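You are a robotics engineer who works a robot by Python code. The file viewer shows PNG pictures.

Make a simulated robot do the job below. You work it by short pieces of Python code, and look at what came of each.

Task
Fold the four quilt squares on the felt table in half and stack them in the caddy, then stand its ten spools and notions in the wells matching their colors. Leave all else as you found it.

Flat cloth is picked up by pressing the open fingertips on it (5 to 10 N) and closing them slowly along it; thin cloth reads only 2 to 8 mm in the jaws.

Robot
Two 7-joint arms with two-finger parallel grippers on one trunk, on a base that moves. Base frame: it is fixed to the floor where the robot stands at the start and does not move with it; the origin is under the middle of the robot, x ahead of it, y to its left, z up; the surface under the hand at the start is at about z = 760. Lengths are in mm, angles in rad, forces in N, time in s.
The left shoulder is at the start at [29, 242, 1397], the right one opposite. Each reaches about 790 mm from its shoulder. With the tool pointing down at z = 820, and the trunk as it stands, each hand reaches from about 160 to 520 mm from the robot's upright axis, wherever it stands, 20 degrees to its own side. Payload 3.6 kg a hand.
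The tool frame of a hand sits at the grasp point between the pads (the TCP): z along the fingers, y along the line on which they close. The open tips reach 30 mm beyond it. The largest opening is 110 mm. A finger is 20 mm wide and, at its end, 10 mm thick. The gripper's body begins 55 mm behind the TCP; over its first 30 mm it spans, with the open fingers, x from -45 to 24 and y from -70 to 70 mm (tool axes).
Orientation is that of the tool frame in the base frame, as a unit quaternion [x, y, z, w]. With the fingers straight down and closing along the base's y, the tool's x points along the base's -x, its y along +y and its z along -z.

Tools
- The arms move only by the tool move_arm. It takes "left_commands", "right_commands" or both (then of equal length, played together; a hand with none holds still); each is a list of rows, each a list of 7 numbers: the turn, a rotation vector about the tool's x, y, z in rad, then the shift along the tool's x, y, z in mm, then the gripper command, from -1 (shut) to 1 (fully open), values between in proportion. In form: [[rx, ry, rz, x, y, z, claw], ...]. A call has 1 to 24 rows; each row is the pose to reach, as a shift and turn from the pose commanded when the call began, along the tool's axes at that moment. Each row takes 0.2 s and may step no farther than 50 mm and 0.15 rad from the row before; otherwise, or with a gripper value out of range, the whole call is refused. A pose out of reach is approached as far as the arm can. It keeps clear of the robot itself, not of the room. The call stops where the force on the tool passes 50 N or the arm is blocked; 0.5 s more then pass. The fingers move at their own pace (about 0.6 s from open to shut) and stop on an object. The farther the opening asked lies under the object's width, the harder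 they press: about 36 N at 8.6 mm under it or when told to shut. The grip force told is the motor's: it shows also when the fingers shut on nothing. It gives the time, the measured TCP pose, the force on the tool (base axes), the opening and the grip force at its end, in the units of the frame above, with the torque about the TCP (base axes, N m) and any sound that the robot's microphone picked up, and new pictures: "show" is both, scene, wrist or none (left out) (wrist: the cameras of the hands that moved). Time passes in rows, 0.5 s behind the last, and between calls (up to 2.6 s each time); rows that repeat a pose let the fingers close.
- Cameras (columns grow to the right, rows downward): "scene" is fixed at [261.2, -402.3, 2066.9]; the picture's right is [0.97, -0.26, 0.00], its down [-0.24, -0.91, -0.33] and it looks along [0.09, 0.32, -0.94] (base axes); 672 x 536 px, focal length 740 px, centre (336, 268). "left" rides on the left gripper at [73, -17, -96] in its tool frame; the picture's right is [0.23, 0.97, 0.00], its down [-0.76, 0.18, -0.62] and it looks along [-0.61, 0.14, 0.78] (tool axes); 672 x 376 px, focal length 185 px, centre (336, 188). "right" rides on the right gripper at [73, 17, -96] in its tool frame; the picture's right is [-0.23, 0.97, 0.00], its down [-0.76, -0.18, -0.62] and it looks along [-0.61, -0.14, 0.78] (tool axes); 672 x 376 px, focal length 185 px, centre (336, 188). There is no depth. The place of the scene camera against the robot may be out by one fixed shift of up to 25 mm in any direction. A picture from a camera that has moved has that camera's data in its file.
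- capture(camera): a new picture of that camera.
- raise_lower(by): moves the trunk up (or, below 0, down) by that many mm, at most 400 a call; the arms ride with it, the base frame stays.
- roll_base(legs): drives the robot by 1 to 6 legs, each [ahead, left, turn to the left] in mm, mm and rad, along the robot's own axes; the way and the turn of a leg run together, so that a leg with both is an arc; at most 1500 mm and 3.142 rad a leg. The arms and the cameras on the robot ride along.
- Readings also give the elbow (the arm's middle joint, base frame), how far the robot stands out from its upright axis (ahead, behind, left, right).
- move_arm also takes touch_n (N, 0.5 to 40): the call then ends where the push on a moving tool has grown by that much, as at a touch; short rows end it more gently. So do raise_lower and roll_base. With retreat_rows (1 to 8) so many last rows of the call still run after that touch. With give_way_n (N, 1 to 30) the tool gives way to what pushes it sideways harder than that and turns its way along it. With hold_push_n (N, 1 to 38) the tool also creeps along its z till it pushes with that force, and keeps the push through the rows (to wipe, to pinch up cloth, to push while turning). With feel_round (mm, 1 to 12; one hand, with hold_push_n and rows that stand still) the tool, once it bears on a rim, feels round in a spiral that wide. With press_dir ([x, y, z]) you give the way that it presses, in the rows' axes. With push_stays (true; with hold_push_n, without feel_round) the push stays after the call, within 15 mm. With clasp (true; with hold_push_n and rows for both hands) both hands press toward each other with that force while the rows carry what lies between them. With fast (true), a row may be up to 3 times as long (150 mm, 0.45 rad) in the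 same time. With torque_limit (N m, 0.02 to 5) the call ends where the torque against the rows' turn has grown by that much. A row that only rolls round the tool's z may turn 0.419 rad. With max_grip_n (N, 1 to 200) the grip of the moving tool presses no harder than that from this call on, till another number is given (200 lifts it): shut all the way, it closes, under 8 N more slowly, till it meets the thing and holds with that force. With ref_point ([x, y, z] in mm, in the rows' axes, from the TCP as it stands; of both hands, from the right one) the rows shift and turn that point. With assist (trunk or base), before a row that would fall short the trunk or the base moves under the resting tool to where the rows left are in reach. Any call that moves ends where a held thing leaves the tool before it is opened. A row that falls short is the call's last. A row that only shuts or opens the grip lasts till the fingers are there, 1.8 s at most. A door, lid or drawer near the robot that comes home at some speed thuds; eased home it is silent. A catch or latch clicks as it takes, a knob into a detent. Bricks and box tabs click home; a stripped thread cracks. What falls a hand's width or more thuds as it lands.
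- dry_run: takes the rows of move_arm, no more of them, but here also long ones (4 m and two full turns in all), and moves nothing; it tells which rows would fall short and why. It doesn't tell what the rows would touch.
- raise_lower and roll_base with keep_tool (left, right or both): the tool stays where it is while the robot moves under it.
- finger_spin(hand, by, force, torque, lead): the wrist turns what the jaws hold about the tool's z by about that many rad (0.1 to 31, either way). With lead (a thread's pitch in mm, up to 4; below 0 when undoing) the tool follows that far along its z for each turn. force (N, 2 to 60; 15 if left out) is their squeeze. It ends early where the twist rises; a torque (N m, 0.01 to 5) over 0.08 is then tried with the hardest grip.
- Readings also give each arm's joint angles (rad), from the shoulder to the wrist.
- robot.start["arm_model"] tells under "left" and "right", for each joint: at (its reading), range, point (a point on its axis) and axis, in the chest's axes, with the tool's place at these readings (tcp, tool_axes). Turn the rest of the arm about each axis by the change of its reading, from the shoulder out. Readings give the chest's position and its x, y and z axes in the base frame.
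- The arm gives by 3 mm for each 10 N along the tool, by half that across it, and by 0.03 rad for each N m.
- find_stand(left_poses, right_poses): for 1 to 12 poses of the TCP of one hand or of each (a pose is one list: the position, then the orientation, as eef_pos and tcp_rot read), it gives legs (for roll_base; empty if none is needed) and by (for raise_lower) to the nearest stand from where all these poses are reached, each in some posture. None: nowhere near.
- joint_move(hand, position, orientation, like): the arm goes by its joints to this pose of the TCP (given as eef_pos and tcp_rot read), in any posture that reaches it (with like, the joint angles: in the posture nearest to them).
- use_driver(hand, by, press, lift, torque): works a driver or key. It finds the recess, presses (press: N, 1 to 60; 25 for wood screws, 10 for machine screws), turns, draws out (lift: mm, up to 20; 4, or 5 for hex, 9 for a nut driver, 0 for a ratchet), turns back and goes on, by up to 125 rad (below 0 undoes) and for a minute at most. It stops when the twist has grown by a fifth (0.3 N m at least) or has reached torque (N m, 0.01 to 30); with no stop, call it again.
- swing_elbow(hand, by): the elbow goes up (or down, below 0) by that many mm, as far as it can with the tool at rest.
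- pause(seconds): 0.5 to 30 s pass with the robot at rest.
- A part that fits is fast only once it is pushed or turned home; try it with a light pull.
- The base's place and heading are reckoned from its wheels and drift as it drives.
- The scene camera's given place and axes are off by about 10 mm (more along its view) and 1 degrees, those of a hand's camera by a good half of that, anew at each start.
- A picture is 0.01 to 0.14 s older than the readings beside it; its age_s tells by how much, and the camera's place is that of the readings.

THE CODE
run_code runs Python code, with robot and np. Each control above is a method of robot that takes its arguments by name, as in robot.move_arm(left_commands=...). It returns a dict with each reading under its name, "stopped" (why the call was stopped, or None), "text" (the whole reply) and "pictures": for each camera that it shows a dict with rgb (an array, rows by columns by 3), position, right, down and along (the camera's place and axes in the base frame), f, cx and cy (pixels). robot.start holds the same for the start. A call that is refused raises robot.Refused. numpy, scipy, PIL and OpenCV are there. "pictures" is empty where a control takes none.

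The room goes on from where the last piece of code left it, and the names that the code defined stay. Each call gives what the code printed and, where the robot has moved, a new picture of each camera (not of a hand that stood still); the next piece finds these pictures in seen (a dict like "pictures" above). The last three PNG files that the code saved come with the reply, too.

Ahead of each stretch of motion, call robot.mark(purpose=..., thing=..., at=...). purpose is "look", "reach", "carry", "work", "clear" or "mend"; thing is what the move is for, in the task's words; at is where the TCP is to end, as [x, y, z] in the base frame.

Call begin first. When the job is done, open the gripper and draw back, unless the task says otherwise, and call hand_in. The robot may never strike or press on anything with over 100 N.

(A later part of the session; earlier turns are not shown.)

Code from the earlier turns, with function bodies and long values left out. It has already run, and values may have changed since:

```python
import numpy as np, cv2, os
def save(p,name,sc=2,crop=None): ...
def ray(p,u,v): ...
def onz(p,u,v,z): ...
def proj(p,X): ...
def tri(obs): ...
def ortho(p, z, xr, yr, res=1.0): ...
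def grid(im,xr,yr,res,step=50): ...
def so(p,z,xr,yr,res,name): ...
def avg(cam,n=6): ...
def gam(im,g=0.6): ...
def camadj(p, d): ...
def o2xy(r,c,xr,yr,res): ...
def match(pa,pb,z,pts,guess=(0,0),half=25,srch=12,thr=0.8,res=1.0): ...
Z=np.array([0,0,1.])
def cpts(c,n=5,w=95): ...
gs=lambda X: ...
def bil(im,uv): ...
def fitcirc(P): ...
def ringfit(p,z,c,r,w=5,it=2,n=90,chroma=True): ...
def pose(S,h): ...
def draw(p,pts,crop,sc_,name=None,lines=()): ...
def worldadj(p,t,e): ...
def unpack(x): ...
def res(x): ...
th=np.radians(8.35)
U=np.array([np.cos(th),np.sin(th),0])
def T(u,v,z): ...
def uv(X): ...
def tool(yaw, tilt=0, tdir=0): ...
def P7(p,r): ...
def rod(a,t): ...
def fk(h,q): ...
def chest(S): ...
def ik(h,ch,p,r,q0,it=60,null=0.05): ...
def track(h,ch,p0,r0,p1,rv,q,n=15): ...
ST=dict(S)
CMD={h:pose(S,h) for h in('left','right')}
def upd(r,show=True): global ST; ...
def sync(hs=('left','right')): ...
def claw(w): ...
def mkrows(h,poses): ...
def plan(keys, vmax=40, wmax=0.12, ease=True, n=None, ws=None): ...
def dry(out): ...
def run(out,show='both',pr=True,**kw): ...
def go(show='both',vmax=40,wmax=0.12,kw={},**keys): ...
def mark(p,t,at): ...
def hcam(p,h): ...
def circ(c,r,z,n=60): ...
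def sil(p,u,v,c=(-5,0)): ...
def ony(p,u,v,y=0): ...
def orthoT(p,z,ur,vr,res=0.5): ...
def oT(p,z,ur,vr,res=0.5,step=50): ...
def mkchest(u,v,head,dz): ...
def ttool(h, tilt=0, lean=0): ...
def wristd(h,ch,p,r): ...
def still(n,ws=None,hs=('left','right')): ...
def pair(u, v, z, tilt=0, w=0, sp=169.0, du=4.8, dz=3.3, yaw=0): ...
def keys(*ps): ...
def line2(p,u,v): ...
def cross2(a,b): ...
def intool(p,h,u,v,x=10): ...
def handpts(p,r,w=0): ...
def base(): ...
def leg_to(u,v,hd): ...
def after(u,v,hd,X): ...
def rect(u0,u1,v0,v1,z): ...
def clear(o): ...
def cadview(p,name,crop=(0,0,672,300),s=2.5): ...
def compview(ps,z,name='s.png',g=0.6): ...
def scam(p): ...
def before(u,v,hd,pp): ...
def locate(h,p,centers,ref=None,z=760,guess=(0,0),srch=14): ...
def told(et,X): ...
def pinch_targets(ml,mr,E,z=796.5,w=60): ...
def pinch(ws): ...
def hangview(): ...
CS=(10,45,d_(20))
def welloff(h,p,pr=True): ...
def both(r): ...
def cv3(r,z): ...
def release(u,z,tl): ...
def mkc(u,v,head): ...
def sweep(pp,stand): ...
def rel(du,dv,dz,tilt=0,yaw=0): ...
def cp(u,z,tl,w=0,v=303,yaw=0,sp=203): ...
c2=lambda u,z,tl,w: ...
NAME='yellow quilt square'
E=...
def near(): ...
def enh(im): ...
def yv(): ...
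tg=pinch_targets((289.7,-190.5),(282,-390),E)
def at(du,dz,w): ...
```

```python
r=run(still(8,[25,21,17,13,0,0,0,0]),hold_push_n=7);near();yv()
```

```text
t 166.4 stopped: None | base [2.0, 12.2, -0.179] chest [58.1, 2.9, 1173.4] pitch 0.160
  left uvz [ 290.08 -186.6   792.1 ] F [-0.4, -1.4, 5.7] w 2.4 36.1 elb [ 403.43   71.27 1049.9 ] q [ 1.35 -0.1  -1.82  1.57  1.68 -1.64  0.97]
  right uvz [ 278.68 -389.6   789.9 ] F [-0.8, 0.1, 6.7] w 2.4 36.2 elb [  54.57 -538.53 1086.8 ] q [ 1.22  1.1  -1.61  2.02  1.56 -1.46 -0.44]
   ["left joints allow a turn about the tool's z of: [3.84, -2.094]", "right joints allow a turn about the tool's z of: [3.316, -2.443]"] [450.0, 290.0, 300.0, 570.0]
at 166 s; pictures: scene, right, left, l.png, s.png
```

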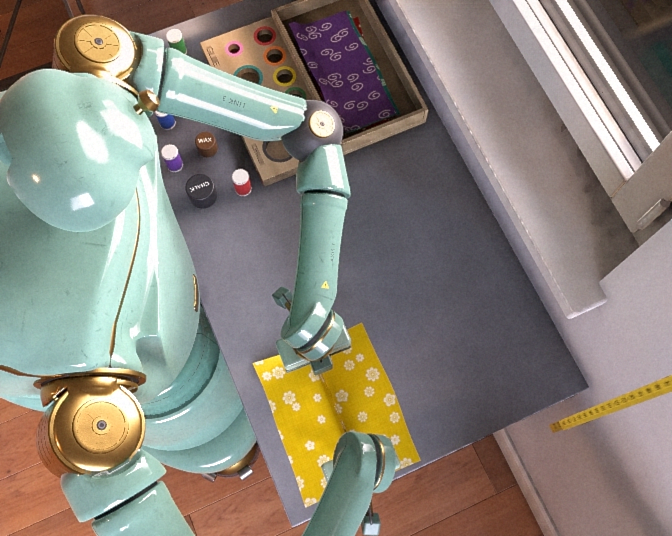

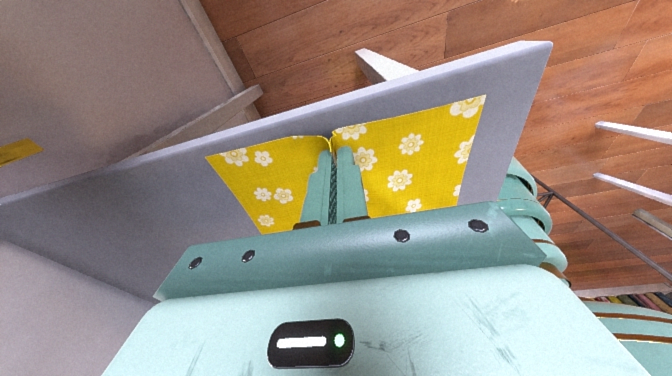

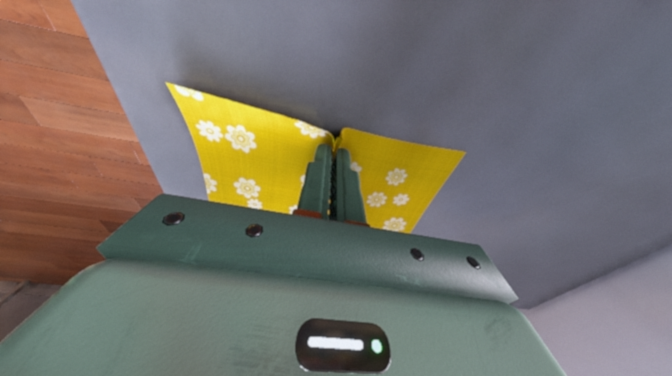

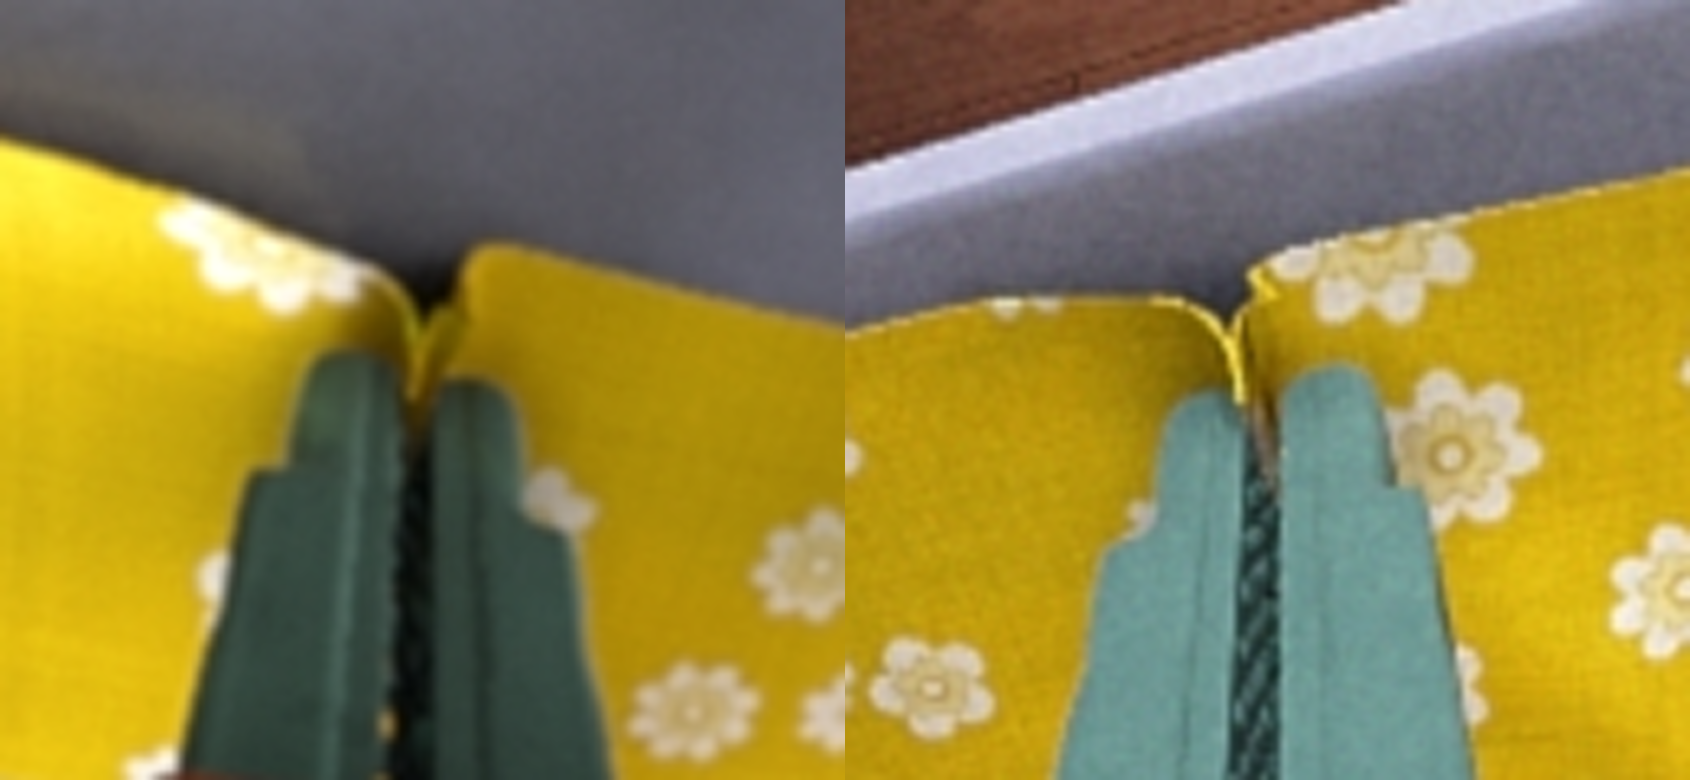

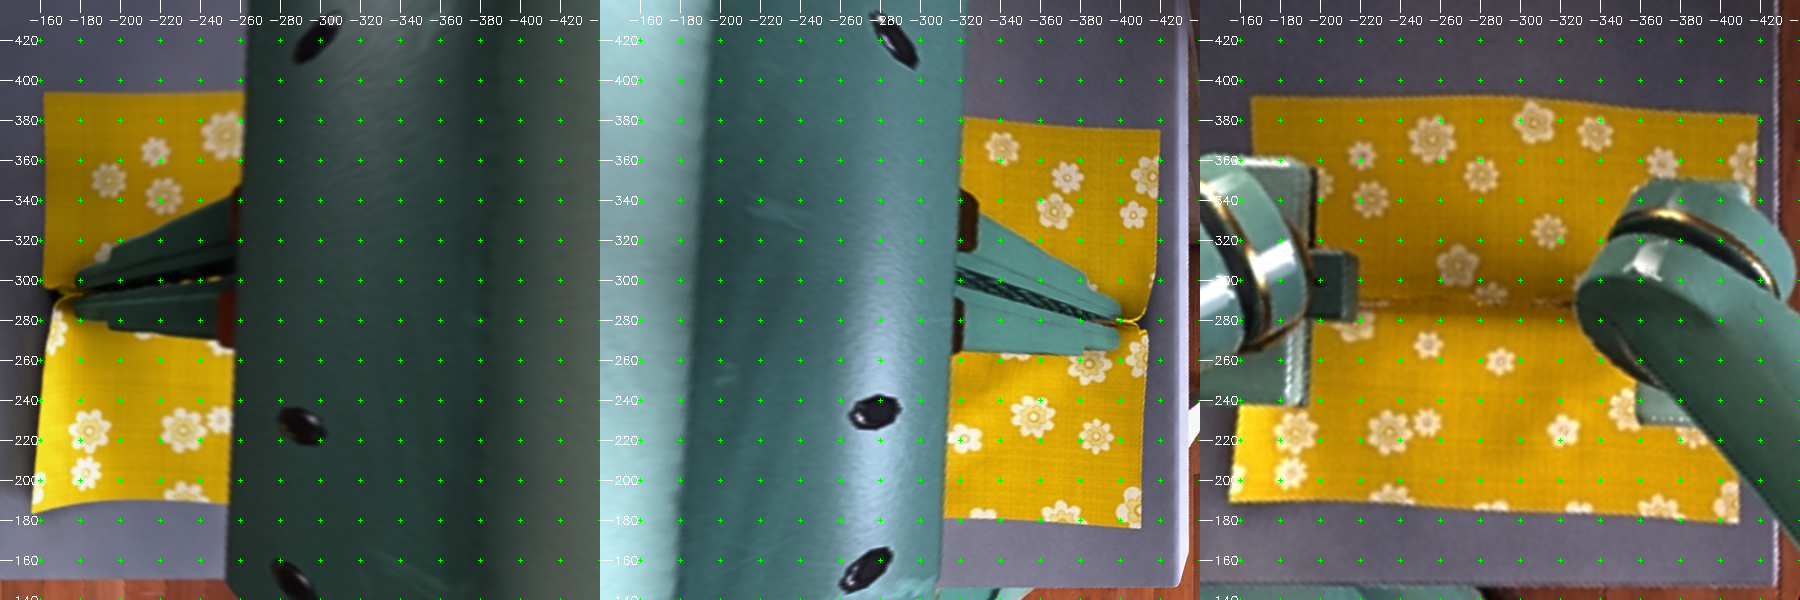

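```python
BASEP=dict(CMD)
k=keys(rel(0,0,25),rel(8,0,100,1),rel(30,10,165,3,-2),rel(55,25,200,4,-5))
o=plan(k,vmax=24);print(len(o['left']),sweep({h:k[h][-1] for h in k},CS));dr=dry(o)
if 'every row' in dr['text']:
    mark('work',NAME,k['left'][-1][0])
    r=run(o);hangview()
```

```text
12 574
every row is in reach
t 169.3 stopped: None | base [2.0, 12.2, -0.179] chest [58.7, 2.6, 1173.6] pitch 0.161
  left uvz [ 352.46 -163.72  989.7 ] F [-0.1, -0.3, -0.3] w 2.4 35.9 elb [ 446.01  105.25 1189.  ] q [ 1.79  0.05 -1.6   1.78  2.17 -1.9   0.97]
  right uvz [ 323.57 -363.34  986.6 ] F [0.1, 0.2, 0.0] w 2.4 36.1 elb [  83.86 -542.83 1164.1 ] q [ 1.68  1.07 -1.49  2.16  2.15 -1.91 -0.07]
   ["left joints allow a turn about the tool's z of: [4.538, -2.967]", "right joints allow a turn about the tool's z of: [3.316, -3.491]"] [480.0, 290.0, 300.0, 560.0]
at 170 s; pictures: scene, right, left, l.png
```

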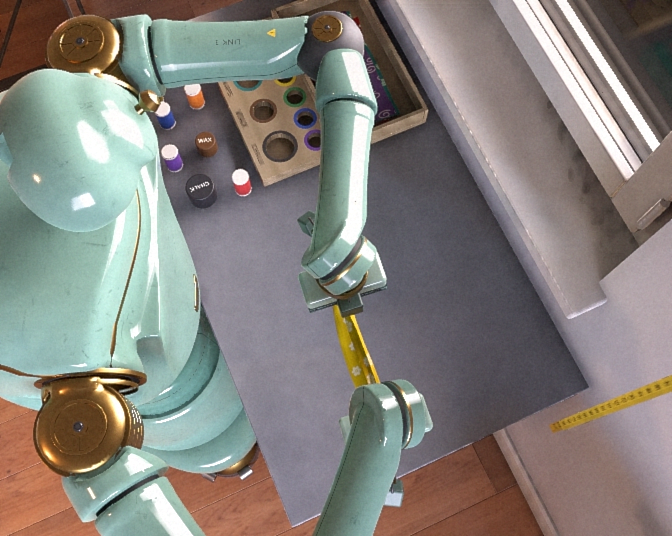

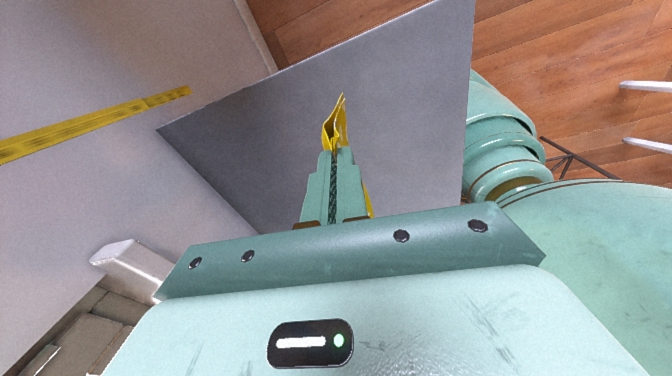

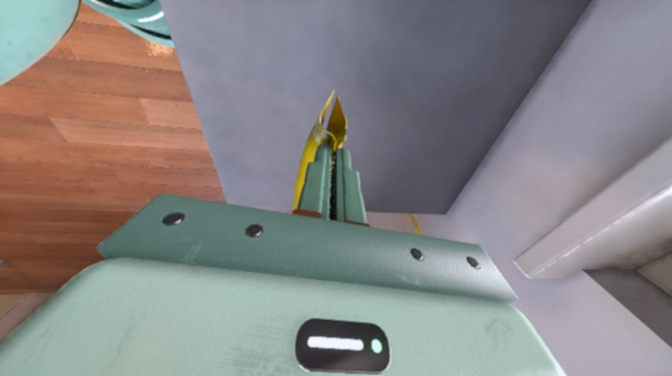

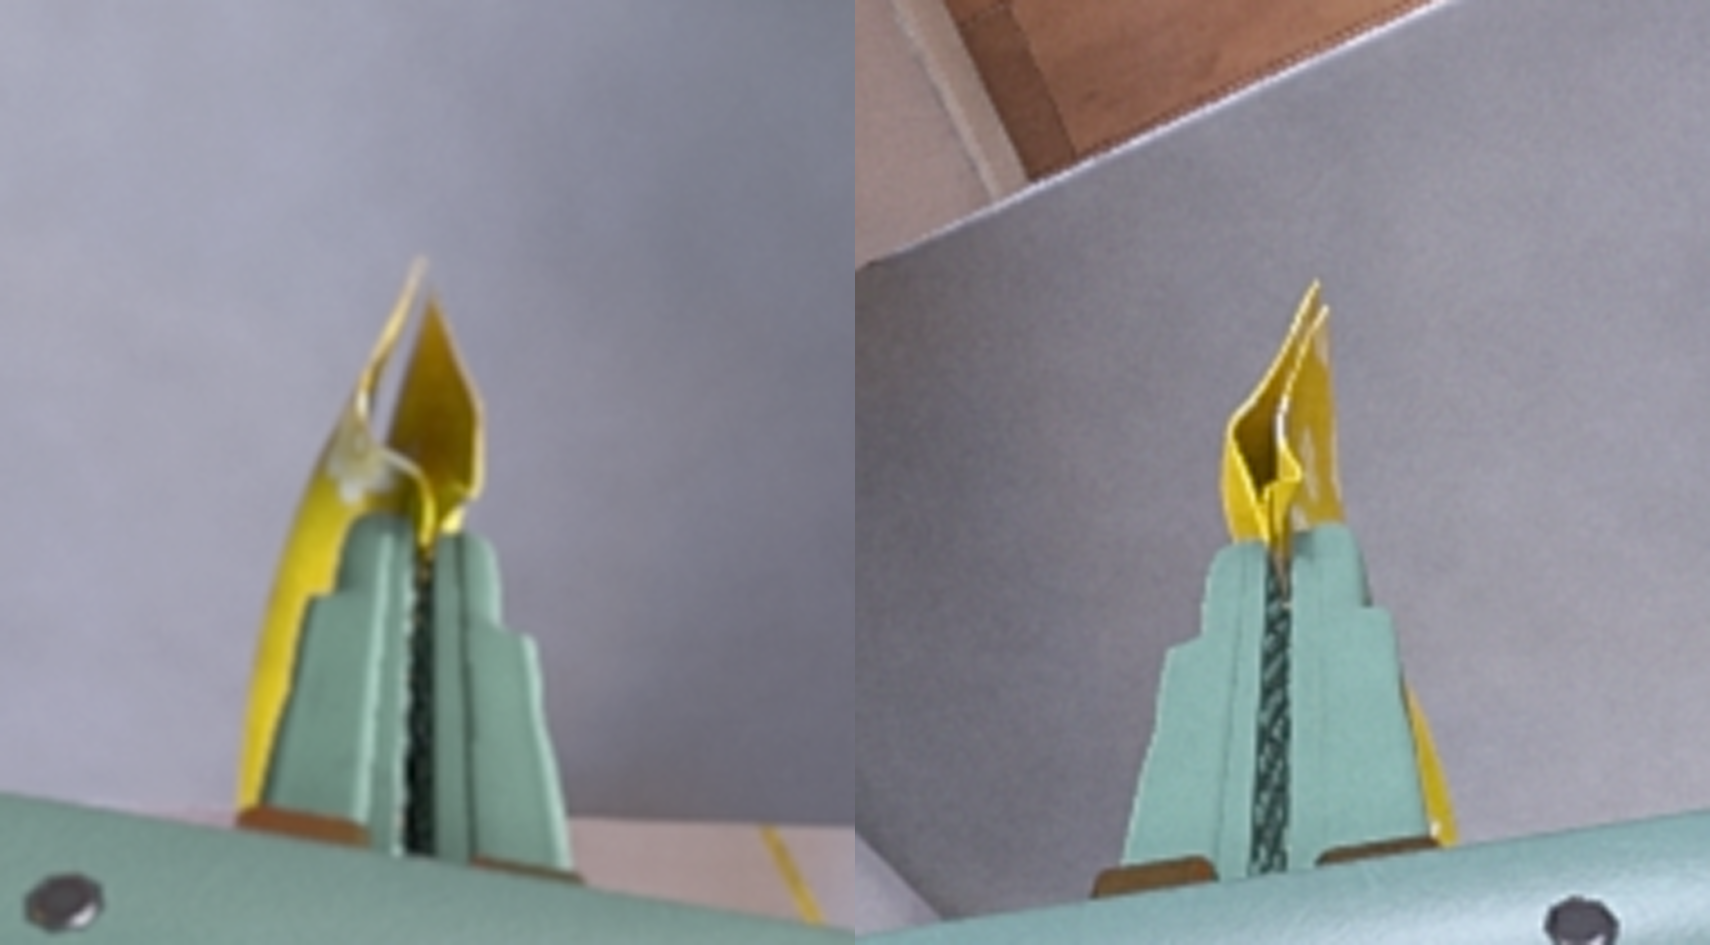

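```python
mark('carry',NAME,after(*CS,ST['left_eef_pos']))
upd(robot.roll_base(legs=[leg_to(*CS)]));sync();print(uv(base()[0]),np.degrees(base()[1]-th))
F3={c:avg(c,3) for c in('left','right')};SF3=dict(ST)
offs={h:welloff(h,F3[h]) for h in F3};print(offs)
k=keys(cp(485,958,18,v=175,yaw=16),cp(553,945,40,v=285,yaw=3),cp(607,920,52),cp(637,898,57))
o=plan(k,vmax=30,wmax=0.1);print(len(o['left']),clear(o));dr=dry(o)
if 'every row' in dr['text'] and all(x is None or np.abs(x).max()<8 for x in offs.values()):
    mark('carry',NAME,k['left'][-1][0])
    r=run(o);both(r)
```

```text
t 171.8 stopped: None | base [2.1, 48.9, 0.506] chest [53.9, 73.4, 1173.6] pitch 0.160
  left uvz [391.83 126.54 989.2 ] F [0.0, -0.4, 0.1] w 2.4 35.8 elb [ 295.65  395.36 1189.  ] q [ 1.79  0.05 -1.6   1.78  2.17 -1.9   0.97]
  right uvz [495.04 -47.59 986.6 ] F [0.4, 0.1, -0.2] w 2.4 35.9 elb [ 420.57 -336.64 1163.8 ] q [ 1.68  1.07 -1.49  2.16  2.15 -1.91 -0.07]
   [] [480.0, 300.0, 300.0, 560.0]
[ 9.18 48.08] 20.641664433619656
left chalk [-0.83  5.99] 32.8 1.0
{'left': array([-0.83,  5.99]), 'right': None}
17 (23, 83)
every row is in reach
t 176.5 stopped: None | base [2.1, 48.9, 0.506] chest [53.7, 74.4, 1174.2] pitch 0.160
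  left uvz [613.12 405.06 914.  ] F [-0.3, -0.3, -0.2] w 2.4 35.7 elb [ 185.48  512.4  1040.1 ] q [ 1.22  0.53 -1.26  1.43  0.72 -0.82 -0.57]
  right uvz [610.04 202.25 914.1 ] F [-0.3, 0.3, 0.0] w 2.4 36.2 elb [ 462.73  -70.75 1115.  ] q [ 1.58  0.17 -1.86  1.49  1.04 -1.83  0.93]
   ["left joints allow a turn about the tool's z of: [3.84, -4.363]", "right joints allow a turn about the tool's z of: [3.142, -4.189]"] [720.0, 300.0, 450.0, 330.0]
at 177 s; pictures: scene, right, left, l.png, s.png
```

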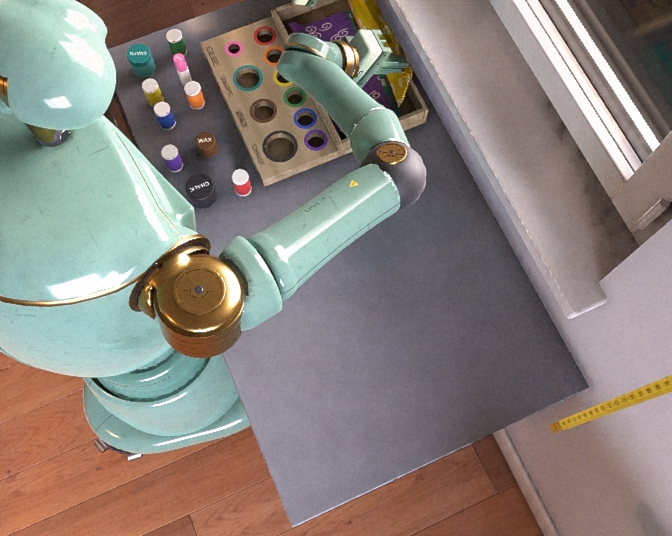

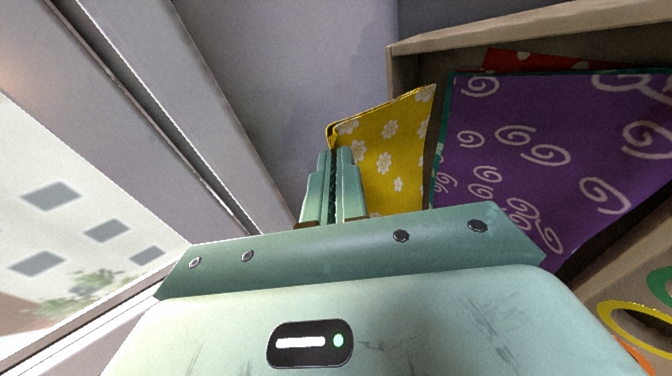

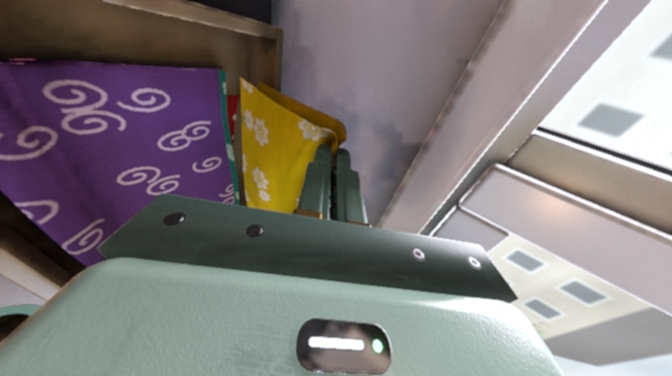

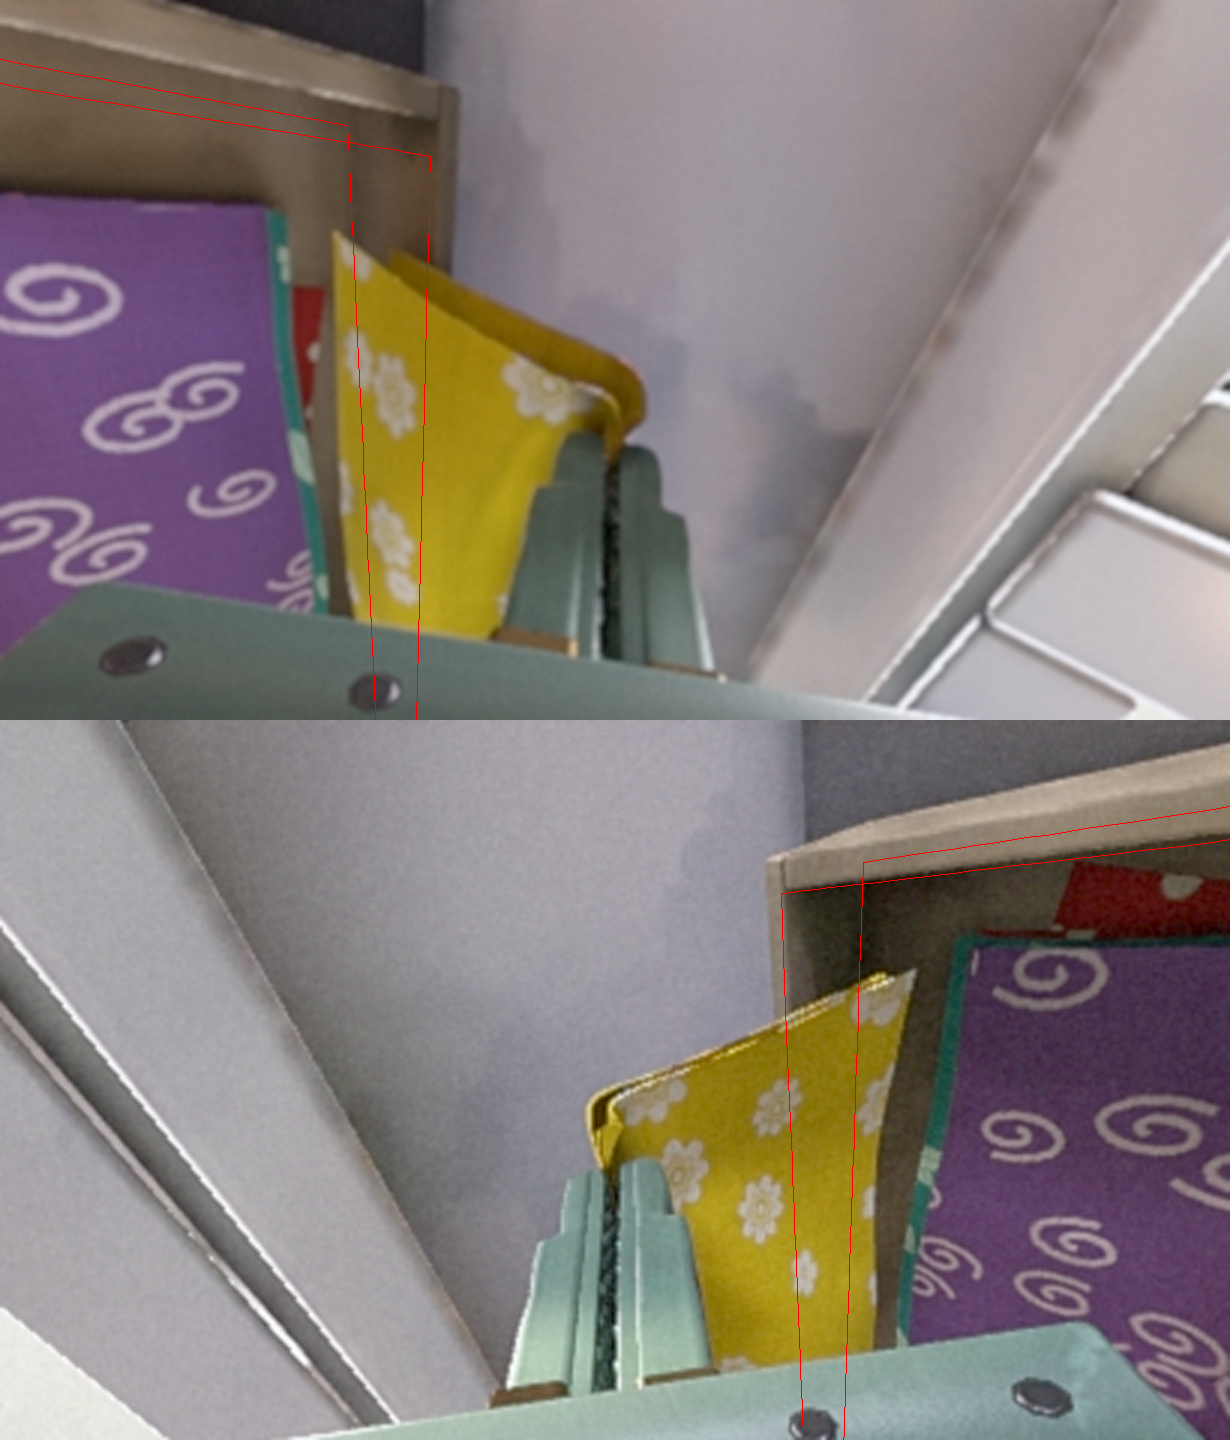

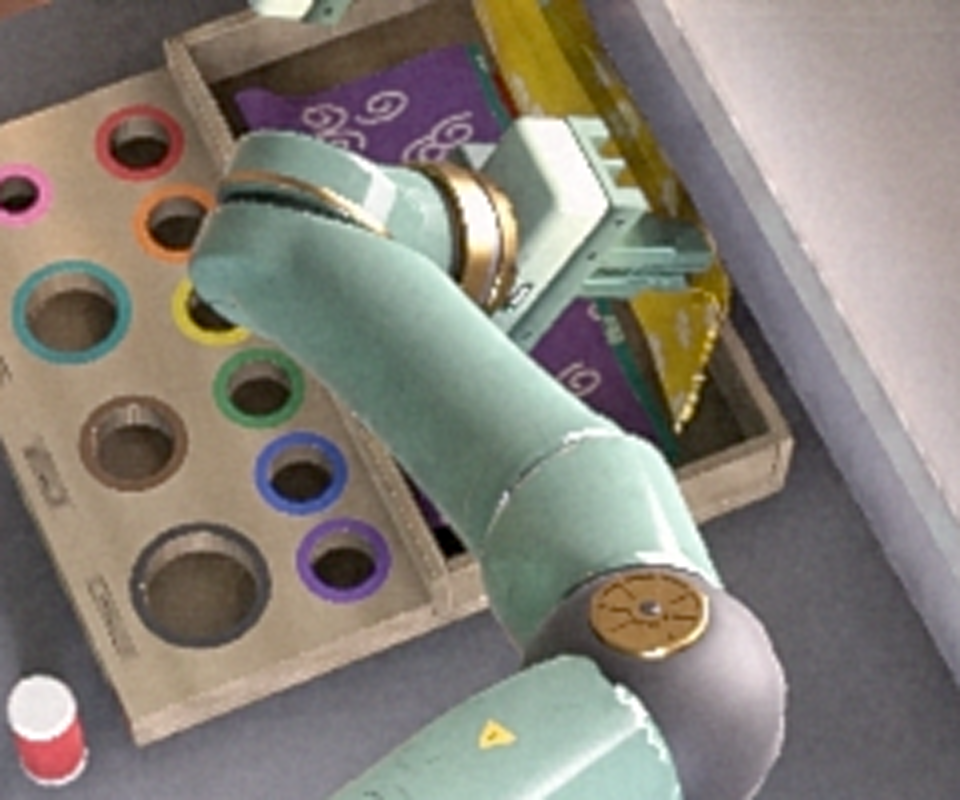

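```python
k=keys(cp(626,881,53,v=304),cp(598,860,45,v=304),cp(571,835,36,v=304),cp(553,814,29,v=304),cp(541,799,24,v=304))
o=plan(k,vmax=12,wmax=0.07);print(len(o['left']),clear(o));dr=dry(o)
if 'every row' in dr['text']:
    mark('carry',NAME,k['left'][-1][0])
    r=run(o);cv3(r,784)
```

```text
14 (27, 22)
every row is in reach
t 180.2 stopped: None | base [2.1, 48.9, 0.506] chest [53.8, 74.3, 1174.1] pitch 0.160
  left uvz [530.69 405.33 826.9 ] F [0.0, -0.3, 0.2] w 2.4 35.6 elb [ 189.77  514.8  1050.1 ] q [ 1.27  0.54 -1.4   1.4   1.32 -1.26 -0.66]
  right uvz [527.48 203.05 825.4 ] F [0.1, 0.0, 0.2] w 2.4 35.5 elb [ 454.59  -76.63 1078.9 ] q [ 1.45  0.18 -1.75  1.45  1.4  -1.66  0.7 ]
   ["left joints allow a turn about the tool's z of: [2.269, -4.363]", "right joints allow a turn about the tool's z of: [2.269, -3.665]"] [650.0, 300.0, 450.0, 330.0]
at 180 s; pictures: scene, right, left, s.png
```

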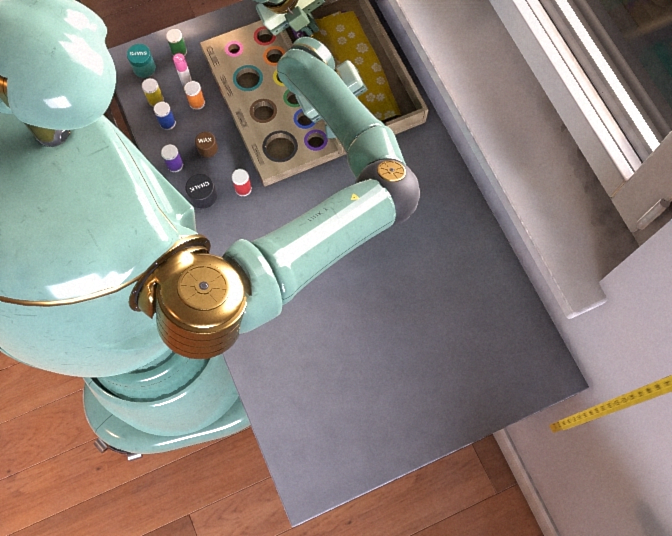

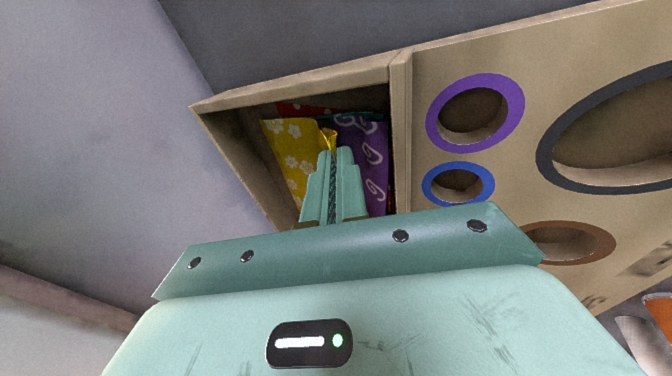

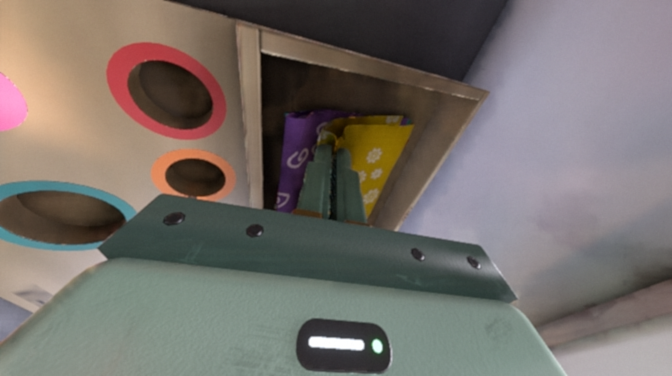

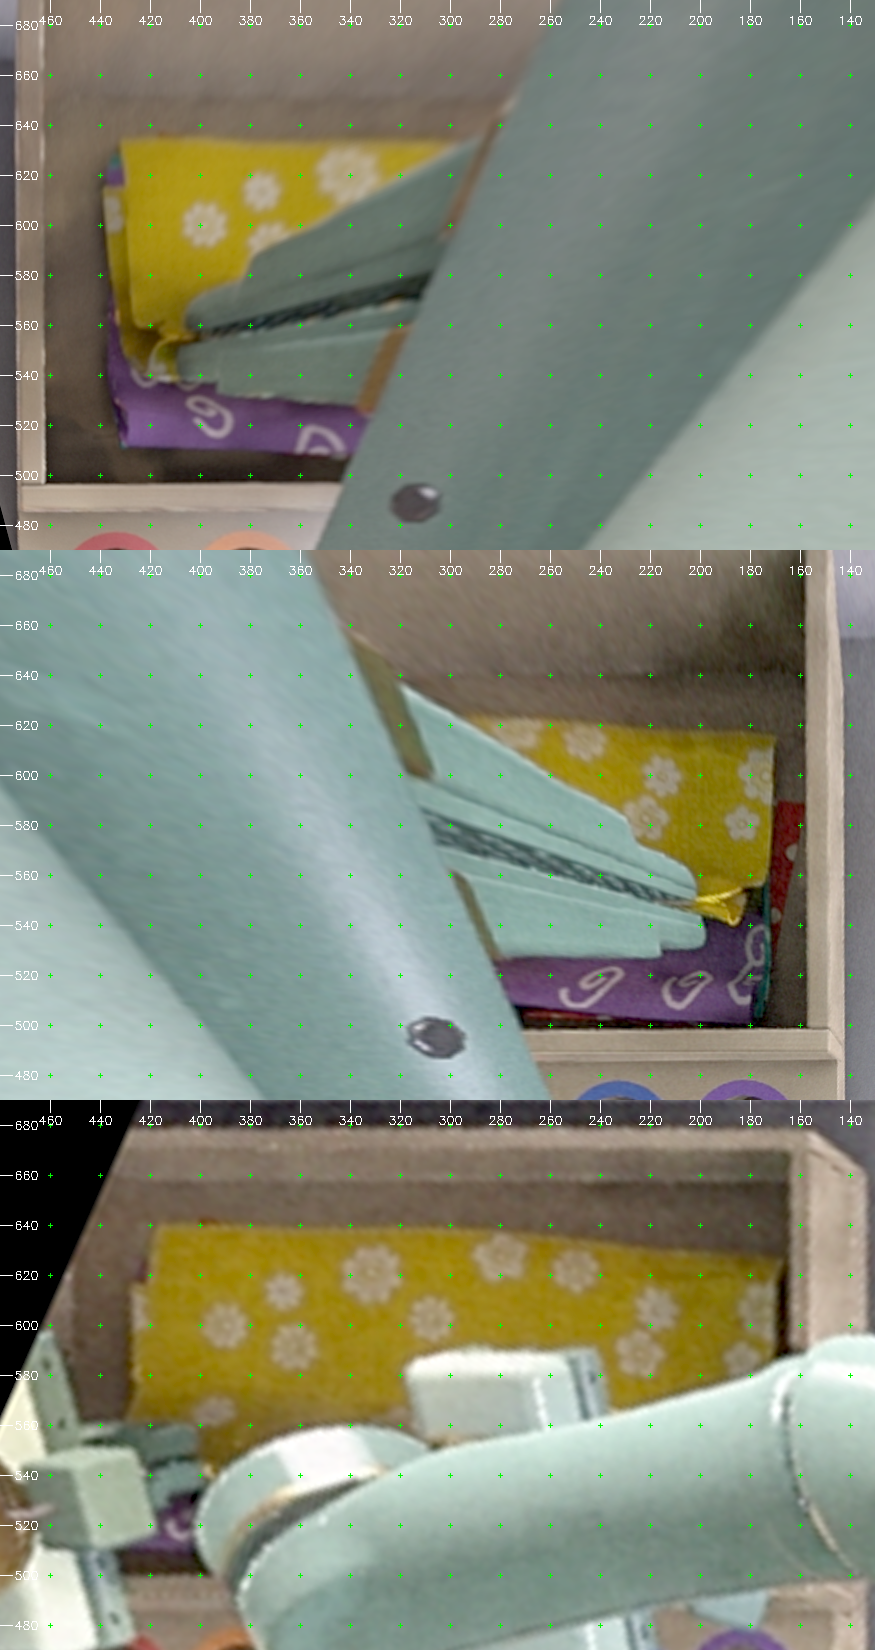

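```python
a=cp(529,799,17,v=304);b=cp(538,799,20,v=304)
last={'left':a['left'],'right':b['right']}
o=plan(keys(last),vmax=6,wmax=0.05);print(len(o['left']),clear(o))
mark('carry',NAME,last['left'][0])
r=run(o);cv3(r,782)
```

```text
4 (73, 16)
t 182.0 stopped: None | base [2.1, 48.9, 0.506] chest [53.8, 74.4, 1174.1] pitch 0.160
  left uvz [521.61 405.45 828.1 ] F [0.0, -0.2, 0.2] w 2.4 36.4 elb [ 199.27  510.68 1057.3 ] q [ 1.3   0.51 -1.4   1.34  1.48 -1.39 -0.67]
  right uvz [526.62 203.38 826.  ] F [-0.2, 0.3, 0.2] w 2.4 36.1 elb [ 454.59  -76.63 1078.9 ] q [ 1.45  0.18 -1.72  1.42  1.47 -1.65  0.64]
   ["left joints allow a turn about the tool's z of: [2.269, -3.665]", "right joints allow a turn about the tool's z of: [2.443, -3.665]"] [650.0, 300.0, 440.0, 330.0]
at 182 s; pictures: scene, right, left, s.png
```

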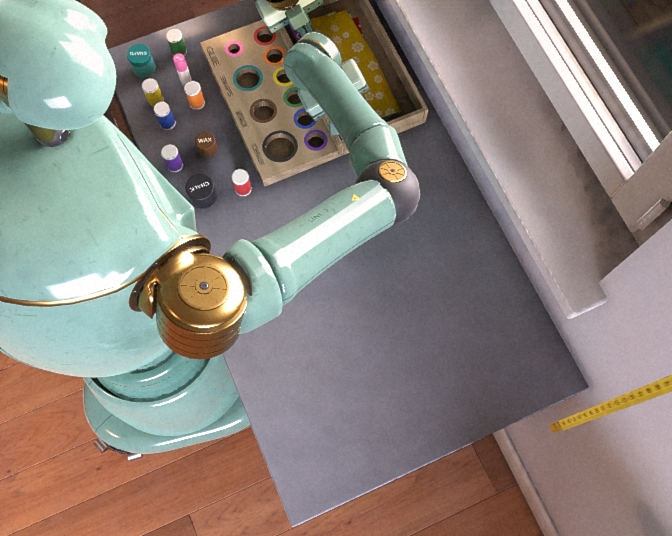

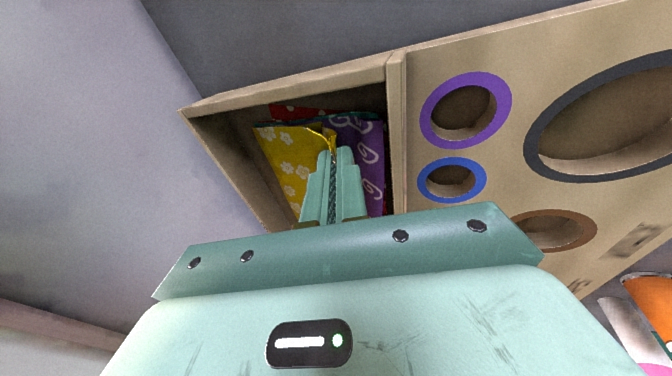

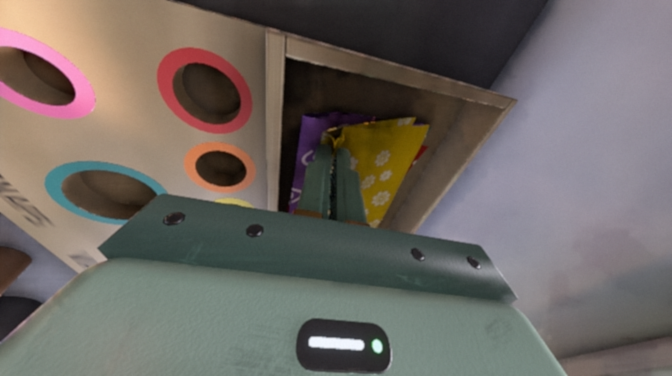

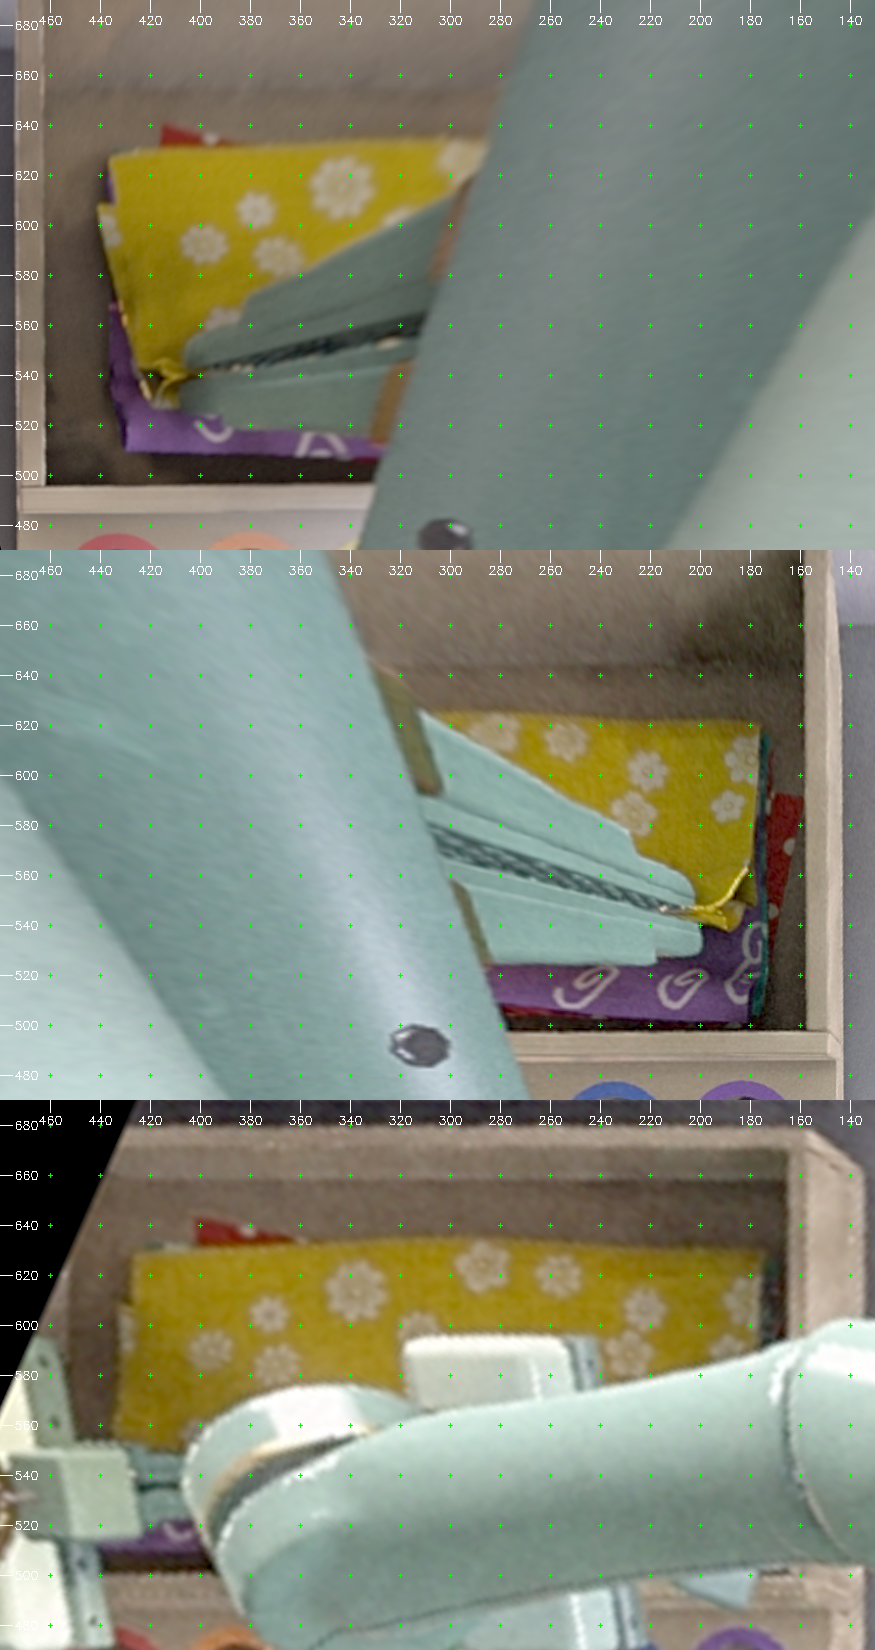

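```python
mark('clear',NAME,cp(519,880,6)['left'][0])
o={h:[(last[h][0],last[h][1],15)] for h in last};print(clear(o));run(o,show='none',pr=False)
m1={'left':cp(524,826,13,w=15,v=304)['left'],'right':cp(531,826,15,w=15,v=304)['right']}
o=plan(keys(m1,cp(516,882,6,w=30)),vmax=18);print(clear(o))
r=run(o);cv3(r,785)
G={c:avg(c,4) for c in('left','right','scene')}
save(gam(G['right']['rgb'],0.8),'r.png',7,(240,70,400,230))
save(gam(G['left']['rgb'],0.8),'l.png',7,(280,70,440,230))
```

```text
(73, 10)
(56, 13)
t 184.6 stopped: None | base [2.1, 48.9, 0.506] chest [53.9, 74.3, 1174.0] pitch 0.160
  left uvz [514.03 404.74 911.9 ] F [-0.2, -0.1, 0.0] w 28.6 0.2 elb [ 223.26  508.16 1109.2 ] q [ 1.5   0.48 -1.41  1.31  1.86 -1.78 -0.56]
  right uvz [511.49 202.26 911.1 ] F [0.2, -0.1, 0.0] w 28.6 0.0 elb [ 467.57  -84.6  1125.8 ] q [ 1.59  0.22 -1.6   1.45  1.91 -1.81  0.59]
   ["left joints allow a turn about the tool's z of: [2.443, -3.665]", "right joints allow a turn about the tool's z of: [2.967, -3.665]"] [650.0, 300.0, 430.0, 340.0]
at 185 s; pictures: scene, right, left, s.png, r.png, l.png
```

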